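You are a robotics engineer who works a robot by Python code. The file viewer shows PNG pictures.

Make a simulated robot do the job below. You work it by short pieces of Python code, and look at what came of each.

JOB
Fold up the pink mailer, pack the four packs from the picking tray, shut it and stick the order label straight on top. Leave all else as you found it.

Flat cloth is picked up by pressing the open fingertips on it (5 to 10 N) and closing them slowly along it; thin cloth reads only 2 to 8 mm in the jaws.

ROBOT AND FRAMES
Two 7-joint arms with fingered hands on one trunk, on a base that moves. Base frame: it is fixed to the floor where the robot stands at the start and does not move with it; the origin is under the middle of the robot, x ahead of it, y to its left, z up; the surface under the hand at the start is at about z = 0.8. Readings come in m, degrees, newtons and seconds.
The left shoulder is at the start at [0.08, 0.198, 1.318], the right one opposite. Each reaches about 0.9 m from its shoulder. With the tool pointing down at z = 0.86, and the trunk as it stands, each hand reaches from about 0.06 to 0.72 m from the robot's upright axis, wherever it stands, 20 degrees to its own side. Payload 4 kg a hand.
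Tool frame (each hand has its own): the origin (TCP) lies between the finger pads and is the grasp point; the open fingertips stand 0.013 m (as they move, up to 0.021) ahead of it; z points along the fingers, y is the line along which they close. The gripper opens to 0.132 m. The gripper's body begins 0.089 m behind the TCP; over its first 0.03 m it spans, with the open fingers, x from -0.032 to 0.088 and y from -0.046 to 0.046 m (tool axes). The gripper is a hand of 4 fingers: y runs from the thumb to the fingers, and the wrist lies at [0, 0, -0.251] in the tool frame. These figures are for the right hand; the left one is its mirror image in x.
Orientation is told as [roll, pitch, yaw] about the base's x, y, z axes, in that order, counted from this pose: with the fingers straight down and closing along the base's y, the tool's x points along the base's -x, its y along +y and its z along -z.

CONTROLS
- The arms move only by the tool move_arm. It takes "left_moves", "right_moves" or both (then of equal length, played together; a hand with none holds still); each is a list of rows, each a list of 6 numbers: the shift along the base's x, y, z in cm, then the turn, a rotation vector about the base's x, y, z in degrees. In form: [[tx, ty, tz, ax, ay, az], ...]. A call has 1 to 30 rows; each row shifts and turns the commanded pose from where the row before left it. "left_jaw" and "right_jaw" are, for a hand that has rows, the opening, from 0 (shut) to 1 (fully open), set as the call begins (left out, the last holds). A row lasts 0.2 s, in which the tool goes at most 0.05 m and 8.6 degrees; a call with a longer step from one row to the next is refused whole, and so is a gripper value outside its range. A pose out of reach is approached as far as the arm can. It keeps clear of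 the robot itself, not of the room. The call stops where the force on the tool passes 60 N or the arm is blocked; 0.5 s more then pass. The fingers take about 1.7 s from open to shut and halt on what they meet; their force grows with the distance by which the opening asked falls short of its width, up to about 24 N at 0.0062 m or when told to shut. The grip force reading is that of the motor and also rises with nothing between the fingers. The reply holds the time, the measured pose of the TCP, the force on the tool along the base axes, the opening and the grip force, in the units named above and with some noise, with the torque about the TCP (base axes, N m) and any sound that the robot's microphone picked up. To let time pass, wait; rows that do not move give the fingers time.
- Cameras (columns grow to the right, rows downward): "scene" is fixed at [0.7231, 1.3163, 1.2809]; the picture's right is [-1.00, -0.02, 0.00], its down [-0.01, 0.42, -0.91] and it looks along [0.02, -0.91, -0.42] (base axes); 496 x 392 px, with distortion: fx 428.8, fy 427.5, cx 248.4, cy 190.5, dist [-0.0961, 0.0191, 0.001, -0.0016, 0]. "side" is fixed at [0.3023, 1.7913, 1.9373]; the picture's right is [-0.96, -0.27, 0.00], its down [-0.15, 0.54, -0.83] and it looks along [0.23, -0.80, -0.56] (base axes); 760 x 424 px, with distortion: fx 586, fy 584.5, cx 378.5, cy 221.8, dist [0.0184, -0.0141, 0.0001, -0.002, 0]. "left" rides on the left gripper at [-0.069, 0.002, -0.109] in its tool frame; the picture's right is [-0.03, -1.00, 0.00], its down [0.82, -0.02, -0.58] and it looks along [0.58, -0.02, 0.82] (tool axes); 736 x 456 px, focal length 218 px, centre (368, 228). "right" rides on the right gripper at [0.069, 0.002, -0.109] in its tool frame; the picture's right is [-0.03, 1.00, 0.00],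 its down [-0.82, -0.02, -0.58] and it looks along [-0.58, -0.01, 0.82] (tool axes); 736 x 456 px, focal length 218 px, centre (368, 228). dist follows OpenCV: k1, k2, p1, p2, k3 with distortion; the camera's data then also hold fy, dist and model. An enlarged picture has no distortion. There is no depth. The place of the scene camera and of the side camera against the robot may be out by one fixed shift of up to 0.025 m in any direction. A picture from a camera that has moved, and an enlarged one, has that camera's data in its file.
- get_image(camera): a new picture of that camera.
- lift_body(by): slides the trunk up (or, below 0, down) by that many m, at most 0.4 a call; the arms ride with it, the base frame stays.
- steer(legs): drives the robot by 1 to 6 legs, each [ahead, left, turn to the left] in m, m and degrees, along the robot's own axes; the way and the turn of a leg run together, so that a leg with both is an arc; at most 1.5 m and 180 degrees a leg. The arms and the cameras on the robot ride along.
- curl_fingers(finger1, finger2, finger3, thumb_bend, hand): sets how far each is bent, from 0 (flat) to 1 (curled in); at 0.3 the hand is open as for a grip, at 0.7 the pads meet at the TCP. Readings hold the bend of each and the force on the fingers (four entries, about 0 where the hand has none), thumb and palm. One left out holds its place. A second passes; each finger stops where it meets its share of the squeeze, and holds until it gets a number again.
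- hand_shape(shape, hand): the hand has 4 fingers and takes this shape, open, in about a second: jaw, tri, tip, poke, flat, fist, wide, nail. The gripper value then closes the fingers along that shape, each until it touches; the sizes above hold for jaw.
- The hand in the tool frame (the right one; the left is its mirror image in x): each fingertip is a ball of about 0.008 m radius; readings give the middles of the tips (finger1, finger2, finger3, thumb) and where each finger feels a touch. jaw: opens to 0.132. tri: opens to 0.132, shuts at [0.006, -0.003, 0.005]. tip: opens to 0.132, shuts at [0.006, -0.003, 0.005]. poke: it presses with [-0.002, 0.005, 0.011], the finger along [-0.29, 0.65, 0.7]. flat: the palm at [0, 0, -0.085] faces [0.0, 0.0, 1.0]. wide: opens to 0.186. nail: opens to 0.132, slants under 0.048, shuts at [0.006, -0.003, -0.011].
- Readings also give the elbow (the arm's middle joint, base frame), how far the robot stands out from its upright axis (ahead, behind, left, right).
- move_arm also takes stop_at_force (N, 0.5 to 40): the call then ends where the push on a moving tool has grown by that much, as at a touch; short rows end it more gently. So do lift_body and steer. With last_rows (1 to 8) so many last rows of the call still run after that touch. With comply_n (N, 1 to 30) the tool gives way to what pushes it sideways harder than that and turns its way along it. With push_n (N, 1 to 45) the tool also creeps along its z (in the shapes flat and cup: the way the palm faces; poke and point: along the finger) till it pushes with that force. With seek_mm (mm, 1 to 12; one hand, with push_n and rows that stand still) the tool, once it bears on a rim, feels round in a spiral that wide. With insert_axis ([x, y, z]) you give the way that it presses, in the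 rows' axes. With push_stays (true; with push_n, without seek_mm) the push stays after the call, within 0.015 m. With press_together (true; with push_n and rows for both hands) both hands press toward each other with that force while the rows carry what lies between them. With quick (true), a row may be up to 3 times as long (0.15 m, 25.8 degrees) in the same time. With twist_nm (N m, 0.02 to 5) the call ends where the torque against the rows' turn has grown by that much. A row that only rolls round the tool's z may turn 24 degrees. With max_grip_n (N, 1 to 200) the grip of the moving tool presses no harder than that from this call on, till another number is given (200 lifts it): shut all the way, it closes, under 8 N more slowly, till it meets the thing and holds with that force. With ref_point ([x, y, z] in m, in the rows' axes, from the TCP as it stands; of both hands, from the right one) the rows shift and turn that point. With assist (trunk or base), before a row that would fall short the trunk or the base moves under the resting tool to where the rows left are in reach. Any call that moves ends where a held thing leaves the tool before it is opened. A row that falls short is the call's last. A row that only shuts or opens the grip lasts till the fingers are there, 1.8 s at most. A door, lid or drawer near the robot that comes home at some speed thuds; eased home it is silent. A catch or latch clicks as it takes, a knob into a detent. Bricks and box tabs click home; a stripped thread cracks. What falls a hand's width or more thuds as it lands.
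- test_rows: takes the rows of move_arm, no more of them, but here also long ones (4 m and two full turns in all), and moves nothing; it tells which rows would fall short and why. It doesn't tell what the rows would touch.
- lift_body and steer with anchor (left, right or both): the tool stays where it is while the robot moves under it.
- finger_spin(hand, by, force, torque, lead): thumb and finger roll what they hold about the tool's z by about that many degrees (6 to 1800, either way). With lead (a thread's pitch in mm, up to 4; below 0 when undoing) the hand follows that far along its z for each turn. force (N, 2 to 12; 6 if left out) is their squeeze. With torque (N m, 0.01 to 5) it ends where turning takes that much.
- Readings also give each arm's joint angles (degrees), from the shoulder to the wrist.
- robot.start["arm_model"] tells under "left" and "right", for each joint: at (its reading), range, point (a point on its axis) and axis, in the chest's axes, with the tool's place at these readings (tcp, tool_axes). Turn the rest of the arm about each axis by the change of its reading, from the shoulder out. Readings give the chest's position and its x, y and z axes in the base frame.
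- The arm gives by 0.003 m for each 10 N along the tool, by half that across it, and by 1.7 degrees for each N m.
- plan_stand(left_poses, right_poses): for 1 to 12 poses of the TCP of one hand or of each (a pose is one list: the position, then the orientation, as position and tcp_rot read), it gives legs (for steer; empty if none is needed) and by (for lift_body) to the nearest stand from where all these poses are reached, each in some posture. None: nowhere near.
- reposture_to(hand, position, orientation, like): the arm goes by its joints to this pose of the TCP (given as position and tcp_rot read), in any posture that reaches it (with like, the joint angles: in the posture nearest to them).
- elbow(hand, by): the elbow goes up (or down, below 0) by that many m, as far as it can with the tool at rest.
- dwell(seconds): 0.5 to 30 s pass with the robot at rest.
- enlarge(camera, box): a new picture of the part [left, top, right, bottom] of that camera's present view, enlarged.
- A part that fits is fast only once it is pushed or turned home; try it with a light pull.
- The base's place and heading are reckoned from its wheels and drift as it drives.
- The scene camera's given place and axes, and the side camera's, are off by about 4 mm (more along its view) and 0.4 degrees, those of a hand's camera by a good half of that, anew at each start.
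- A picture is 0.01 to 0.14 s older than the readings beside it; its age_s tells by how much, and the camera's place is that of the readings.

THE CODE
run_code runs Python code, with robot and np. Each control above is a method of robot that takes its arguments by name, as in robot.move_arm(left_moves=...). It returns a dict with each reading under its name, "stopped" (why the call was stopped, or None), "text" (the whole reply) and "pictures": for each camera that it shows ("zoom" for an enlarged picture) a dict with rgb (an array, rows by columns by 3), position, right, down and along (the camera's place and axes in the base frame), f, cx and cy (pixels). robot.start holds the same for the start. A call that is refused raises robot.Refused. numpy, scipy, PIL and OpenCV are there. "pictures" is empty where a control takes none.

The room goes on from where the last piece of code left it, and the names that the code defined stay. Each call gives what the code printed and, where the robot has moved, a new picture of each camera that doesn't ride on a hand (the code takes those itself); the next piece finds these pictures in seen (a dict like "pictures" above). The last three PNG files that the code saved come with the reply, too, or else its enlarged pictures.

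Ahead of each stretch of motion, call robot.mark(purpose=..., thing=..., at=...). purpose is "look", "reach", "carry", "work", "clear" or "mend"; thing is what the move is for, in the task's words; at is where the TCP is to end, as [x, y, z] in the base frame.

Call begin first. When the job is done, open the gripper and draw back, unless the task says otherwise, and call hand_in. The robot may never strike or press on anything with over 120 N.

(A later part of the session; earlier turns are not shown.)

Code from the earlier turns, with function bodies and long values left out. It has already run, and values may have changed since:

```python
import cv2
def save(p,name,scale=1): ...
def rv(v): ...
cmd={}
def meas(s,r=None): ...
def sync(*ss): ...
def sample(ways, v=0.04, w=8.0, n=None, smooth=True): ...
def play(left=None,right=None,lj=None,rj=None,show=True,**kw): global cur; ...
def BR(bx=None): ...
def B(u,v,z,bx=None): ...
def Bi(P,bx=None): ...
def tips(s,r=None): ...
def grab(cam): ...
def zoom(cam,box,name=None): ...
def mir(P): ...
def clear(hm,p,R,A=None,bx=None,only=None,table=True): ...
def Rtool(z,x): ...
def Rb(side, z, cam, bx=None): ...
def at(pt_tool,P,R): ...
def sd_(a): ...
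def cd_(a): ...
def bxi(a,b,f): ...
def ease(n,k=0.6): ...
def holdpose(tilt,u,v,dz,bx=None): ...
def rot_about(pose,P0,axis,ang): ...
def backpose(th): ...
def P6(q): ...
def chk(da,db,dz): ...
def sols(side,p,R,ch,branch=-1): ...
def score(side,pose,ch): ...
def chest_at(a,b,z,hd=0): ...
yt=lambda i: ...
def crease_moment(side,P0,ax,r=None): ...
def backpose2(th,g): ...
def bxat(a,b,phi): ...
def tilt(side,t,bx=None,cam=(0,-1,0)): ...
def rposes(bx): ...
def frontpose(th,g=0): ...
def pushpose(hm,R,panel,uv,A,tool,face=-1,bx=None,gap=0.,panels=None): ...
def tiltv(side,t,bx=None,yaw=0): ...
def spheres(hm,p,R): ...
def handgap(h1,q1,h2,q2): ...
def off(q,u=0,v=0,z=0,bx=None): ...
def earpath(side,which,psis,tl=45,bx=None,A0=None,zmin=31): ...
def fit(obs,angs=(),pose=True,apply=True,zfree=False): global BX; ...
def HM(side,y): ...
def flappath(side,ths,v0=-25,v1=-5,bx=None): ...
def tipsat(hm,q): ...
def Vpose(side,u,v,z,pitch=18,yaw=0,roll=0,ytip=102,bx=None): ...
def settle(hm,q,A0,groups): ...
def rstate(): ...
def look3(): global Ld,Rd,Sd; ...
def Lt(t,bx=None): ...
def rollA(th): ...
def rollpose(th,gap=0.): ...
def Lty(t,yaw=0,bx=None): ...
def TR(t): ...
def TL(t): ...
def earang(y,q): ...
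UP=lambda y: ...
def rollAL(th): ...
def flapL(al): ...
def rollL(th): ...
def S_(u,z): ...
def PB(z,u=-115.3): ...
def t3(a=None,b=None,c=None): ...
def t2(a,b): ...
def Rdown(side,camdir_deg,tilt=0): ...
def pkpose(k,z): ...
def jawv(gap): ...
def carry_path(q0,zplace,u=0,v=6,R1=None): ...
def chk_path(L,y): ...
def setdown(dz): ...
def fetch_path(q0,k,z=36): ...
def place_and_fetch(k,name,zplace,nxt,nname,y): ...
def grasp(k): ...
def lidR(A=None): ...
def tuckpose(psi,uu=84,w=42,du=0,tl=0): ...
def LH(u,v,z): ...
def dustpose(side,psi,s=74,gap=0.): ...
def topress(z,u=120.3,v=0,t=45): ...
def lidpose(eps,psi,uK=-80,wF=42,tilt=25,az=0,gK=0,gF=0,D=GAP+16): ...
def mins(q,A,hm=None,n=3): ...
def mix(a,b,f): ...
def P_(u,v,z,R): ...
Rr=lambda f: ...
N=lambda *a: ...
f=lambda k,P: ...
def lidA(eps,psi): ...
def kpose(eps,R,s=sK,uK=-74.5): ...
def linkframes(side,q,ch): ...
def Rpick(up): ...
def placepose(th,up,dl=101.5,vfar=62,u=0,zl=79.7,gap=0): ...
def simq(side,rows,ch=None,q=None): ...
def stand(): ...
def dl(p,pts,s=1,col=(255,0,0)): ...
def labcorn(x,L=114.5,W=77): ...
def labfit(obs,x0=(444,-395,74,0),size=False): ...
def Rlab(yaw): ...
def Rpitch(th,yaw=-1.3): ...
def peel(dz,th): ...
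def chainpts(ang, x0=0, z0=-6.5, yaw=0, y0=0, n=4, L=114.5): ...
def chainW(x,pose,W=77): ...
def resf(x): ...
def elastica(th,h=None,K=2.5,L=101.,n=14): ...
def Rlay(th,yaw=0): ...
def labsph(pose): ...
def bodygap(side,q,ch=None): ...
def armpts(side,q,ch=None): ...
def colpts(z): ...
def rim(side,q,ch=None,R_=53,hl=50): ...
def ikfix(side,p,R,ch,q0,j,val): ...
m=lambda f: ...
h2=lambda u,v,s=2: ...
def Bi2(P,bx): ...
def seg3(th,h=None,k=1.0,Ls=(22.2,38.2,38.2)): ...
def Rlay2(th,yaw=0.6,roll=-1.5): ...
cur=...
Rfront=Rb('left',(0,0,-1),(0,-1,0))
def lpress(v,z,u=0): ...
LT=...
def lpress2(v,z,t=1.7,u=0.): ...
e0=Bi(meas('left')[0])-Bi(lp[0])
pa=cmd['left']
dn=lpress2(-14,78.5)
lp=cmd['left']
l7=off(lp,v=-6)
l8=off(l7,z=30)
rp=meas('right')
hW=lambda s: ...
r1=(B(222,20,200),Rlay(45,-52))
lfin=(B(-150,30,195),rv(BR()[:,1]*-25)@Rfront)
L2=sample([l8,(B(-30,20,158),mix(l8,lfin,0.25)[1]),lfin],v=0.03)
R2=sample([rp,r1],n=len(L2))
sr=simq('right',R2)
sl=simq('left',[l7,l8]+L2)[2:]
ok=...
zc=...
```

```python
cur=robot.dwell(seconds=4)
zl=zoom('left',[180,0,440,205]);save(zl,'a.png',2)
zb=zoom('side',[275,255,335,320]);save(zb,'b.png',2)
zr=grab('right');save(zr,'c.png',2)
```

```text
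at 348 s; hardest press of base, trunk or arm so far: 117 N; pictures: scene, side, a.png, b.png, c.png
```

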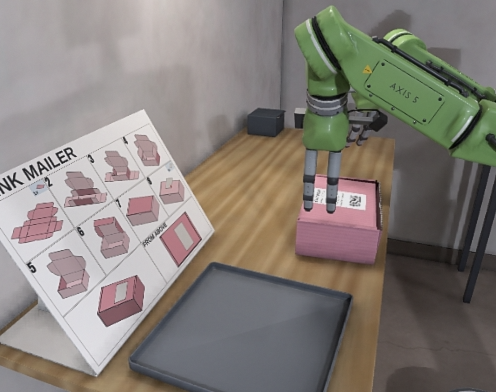

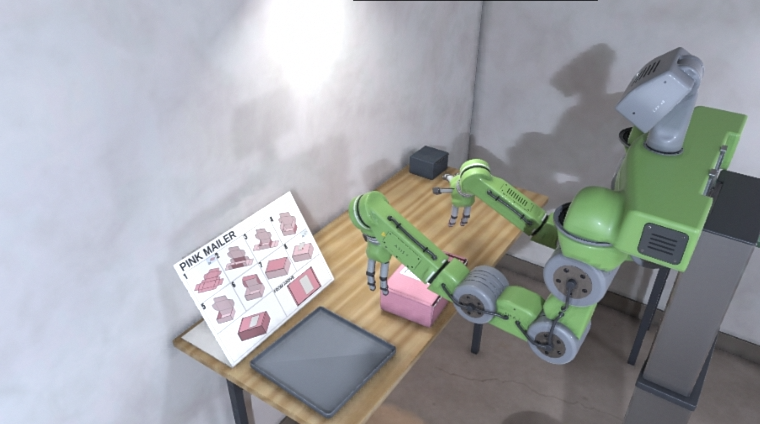

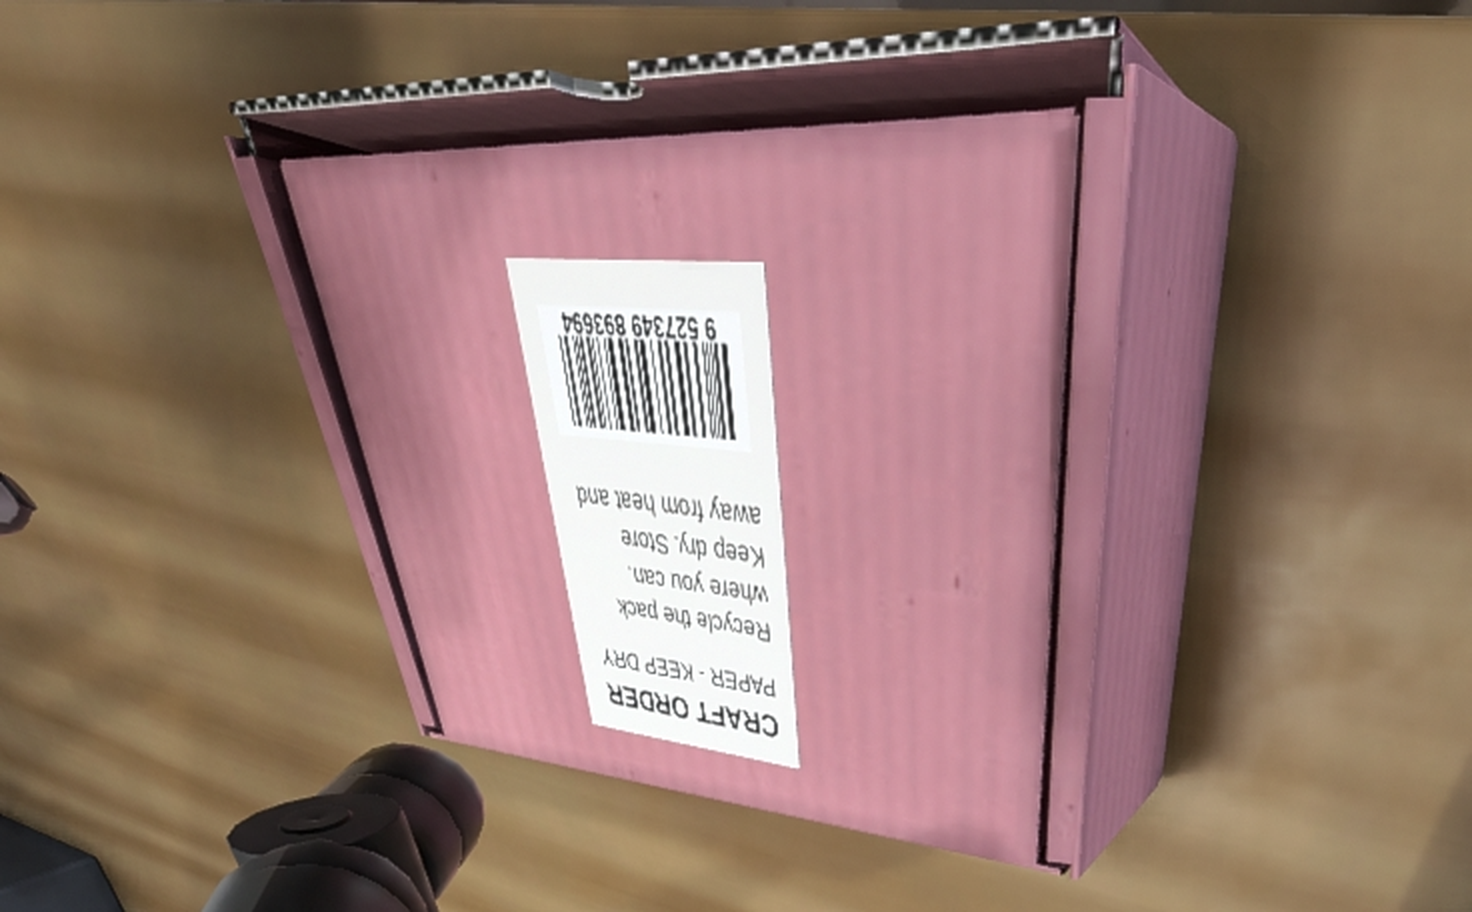

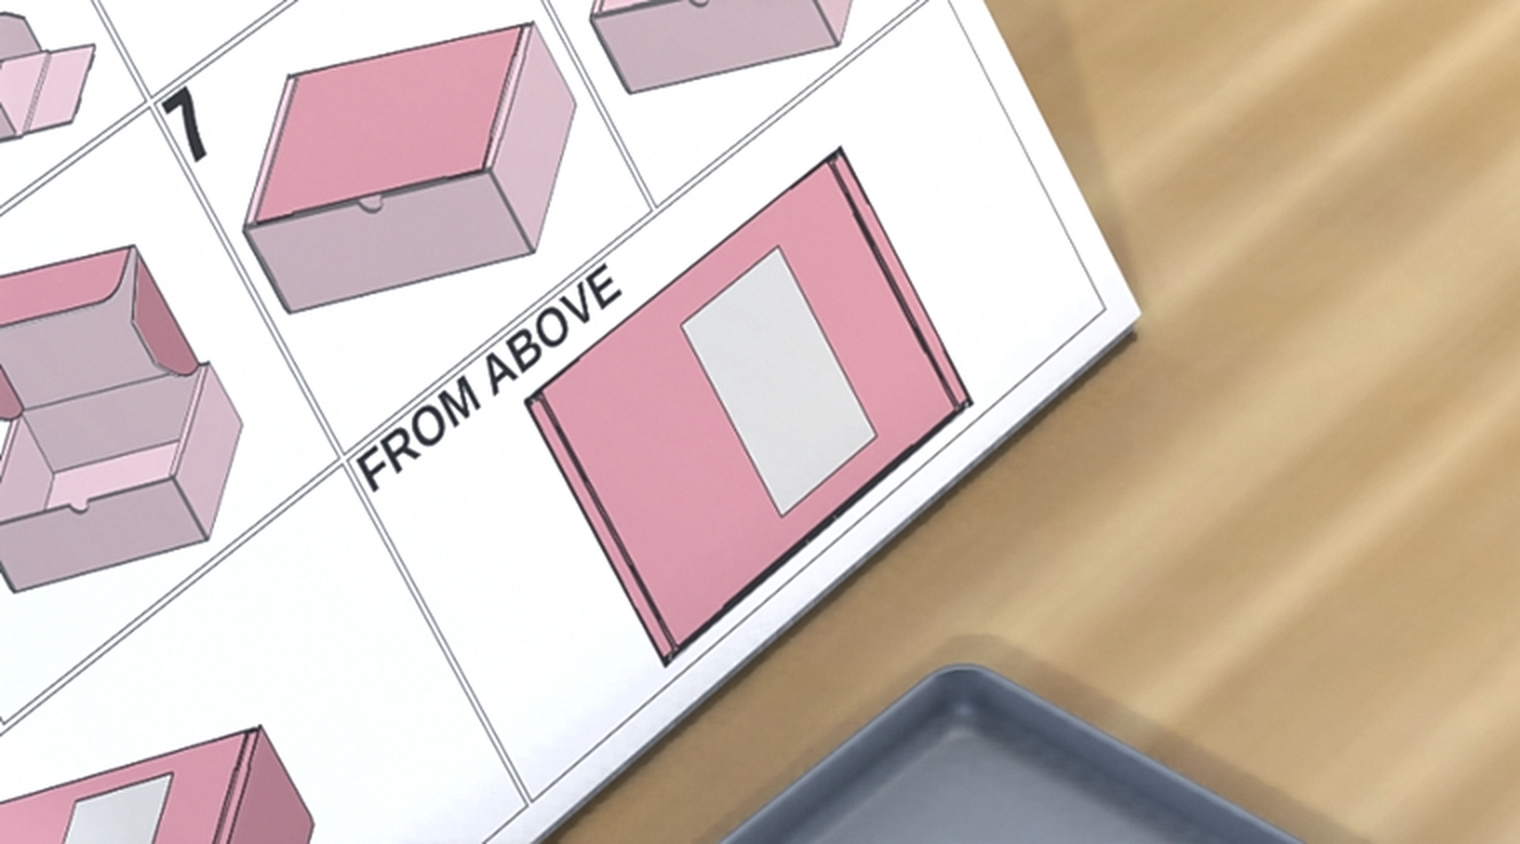

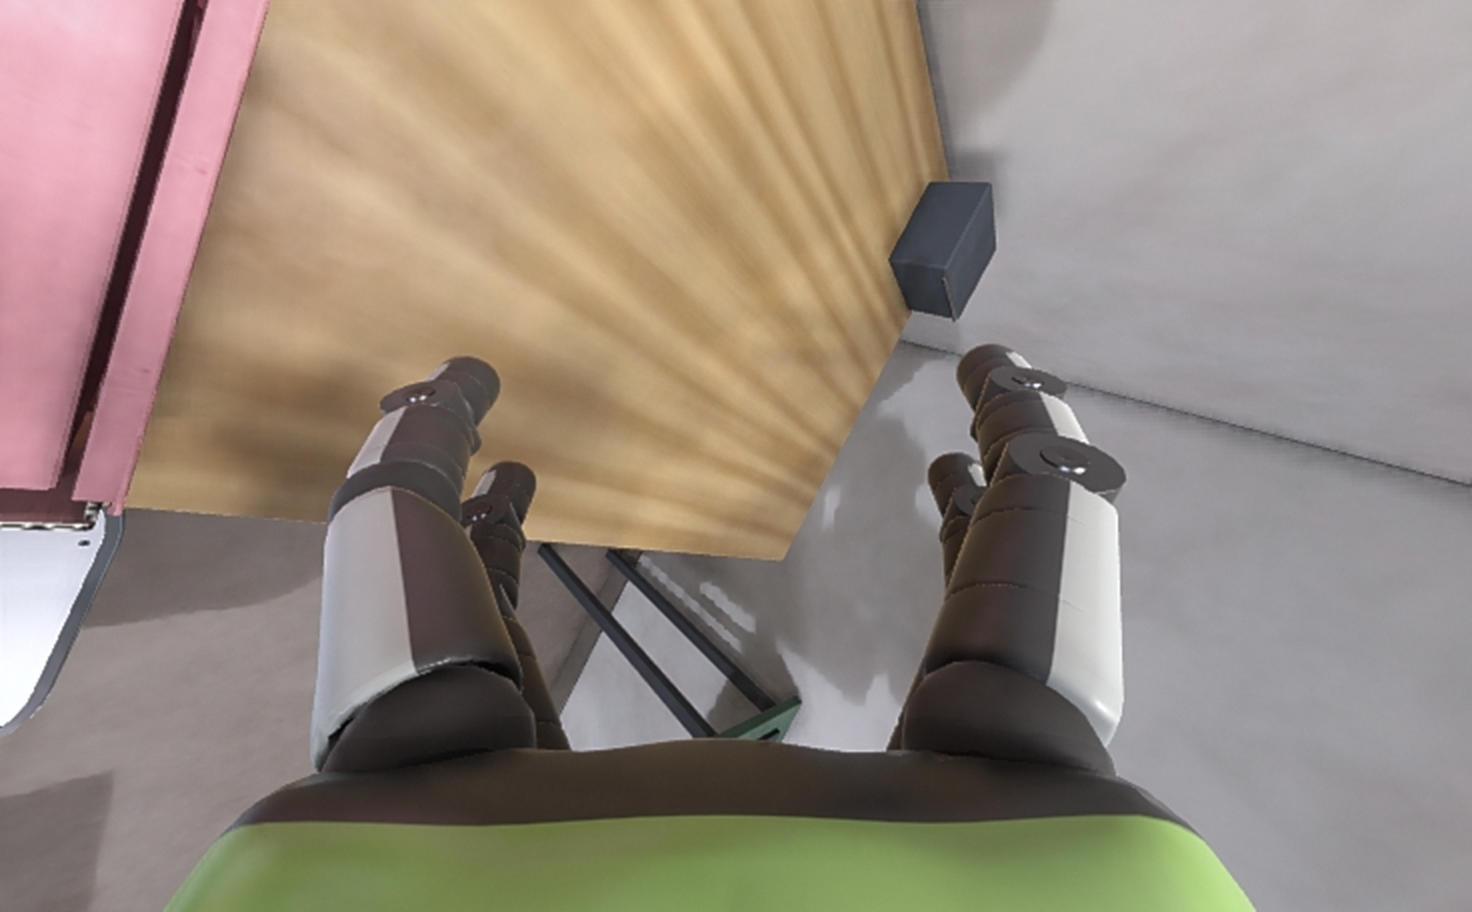

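```python
def rect(src,dst,pts):
    Hm=cv2.getPerspectiveTransform(np.float32(src),np.float32(dst));return cv2.perspectiveTransform(np.float32([pts]),Hm)[0],Hm
P,_=rect([(526,400),(841,148),(972,403),(666,666)],[(-121.5,78),(121.5,78),(121.5,-78),(-121.5,-78)],[(682,325),(779,246),(877,435),(782,517)])
print('board',np.round(P,1),np.round(P.mean(0),1))
P,Hm=rect([(1041,868),(441,739),(281,159),(1078,108)],[(-111,76.5),(111,76.5),(111,-76.5),(-111,-76.5)],[(799,769),(592,724),(506,258),(764,262)])
print('real',np.round(P,1),np.round(P.mean(0),1),[round(float(np.degrees(np.arctan2(*(P[i]-P[j])))),1) for i,j in((0,3),(1,2))])
zb=zoom('scene',[0,105,220,380]);save(zb,'a.png',2)
zb=zoom('scene',[150,165,215,275]);save(zb,'b.png',2)
zb=zoom('side',[170,190,340,370]);save(zb,'c.png',2)
```

```text
board [[-18.2  57.1]
 [ 57.7  57.4]
 [ 57.9 -57.1]
 [-18.2 -57.5]] [19.8 -0. ]
real [[-35.8  62.1]
 [ 40.1  60.7]
 [ 38.7 -55.2]
 [-38.1 -54. ]] [1.2 3.4] [1.1, 0.7]
at 348 s; hardest press of base, trunk or arm so far: 117 N; pictures: a.png, b.png, c.png
```

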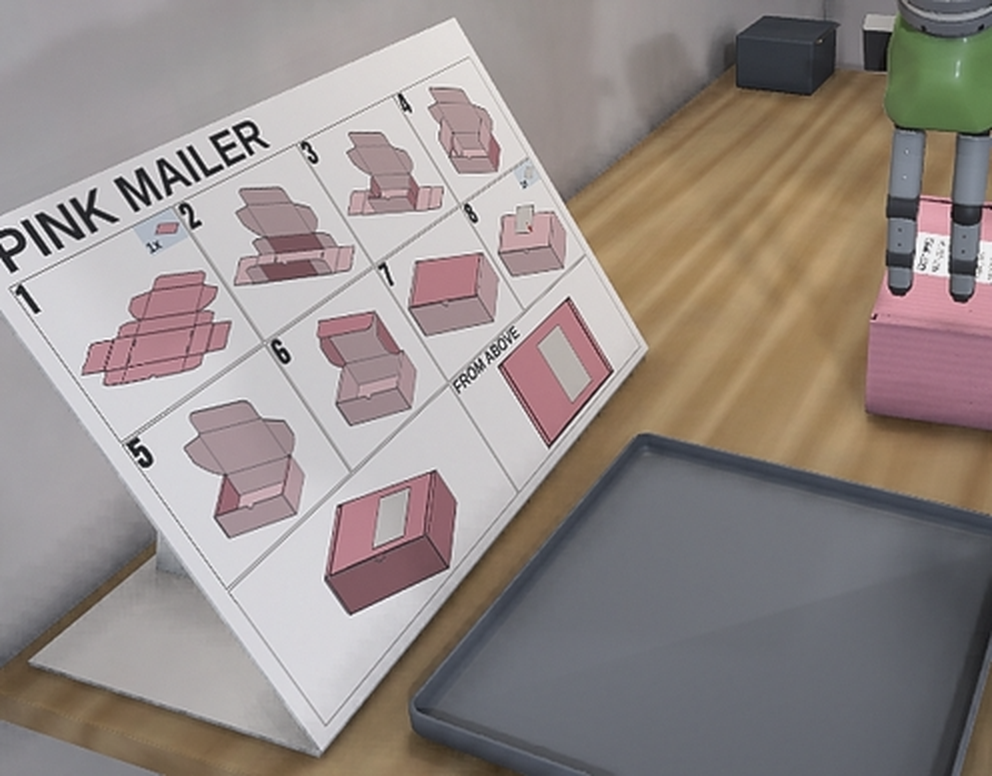

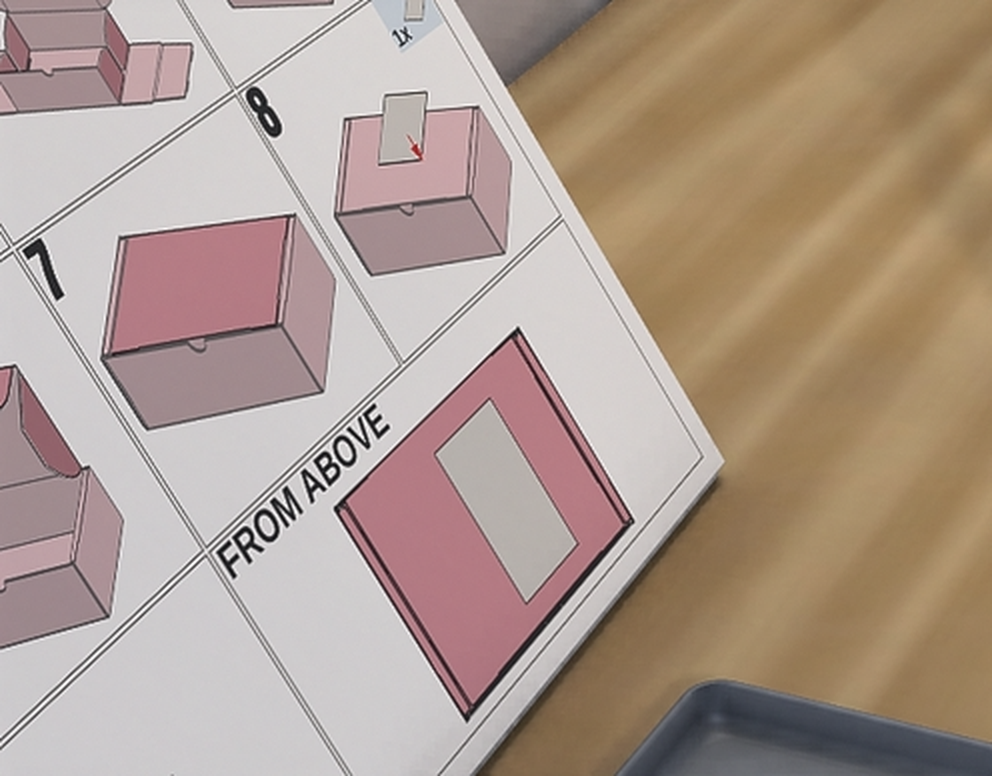

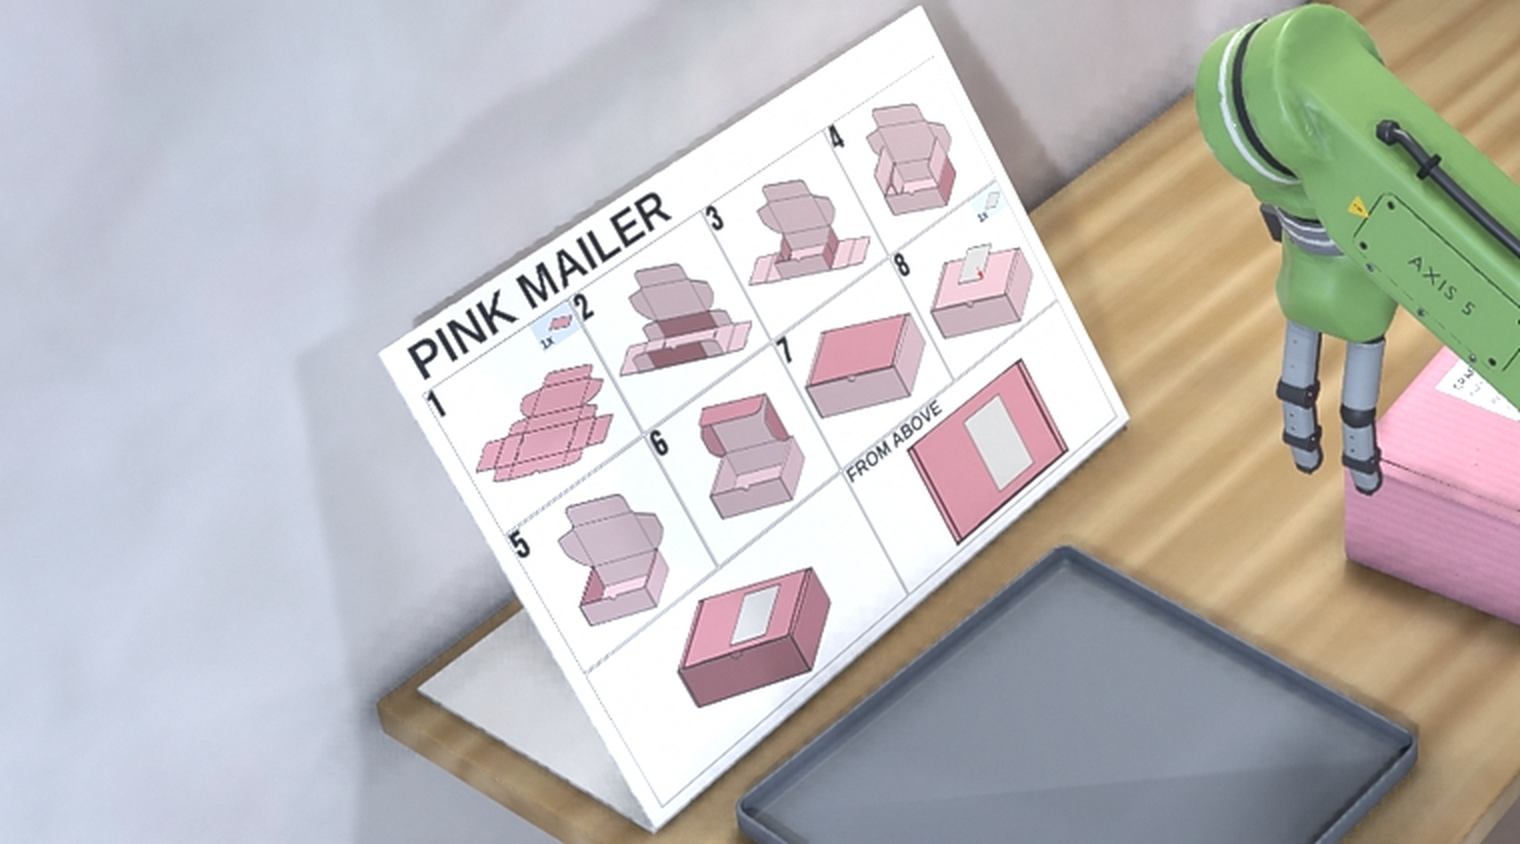

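Request:
hand_in()

```text
Handed in.
```

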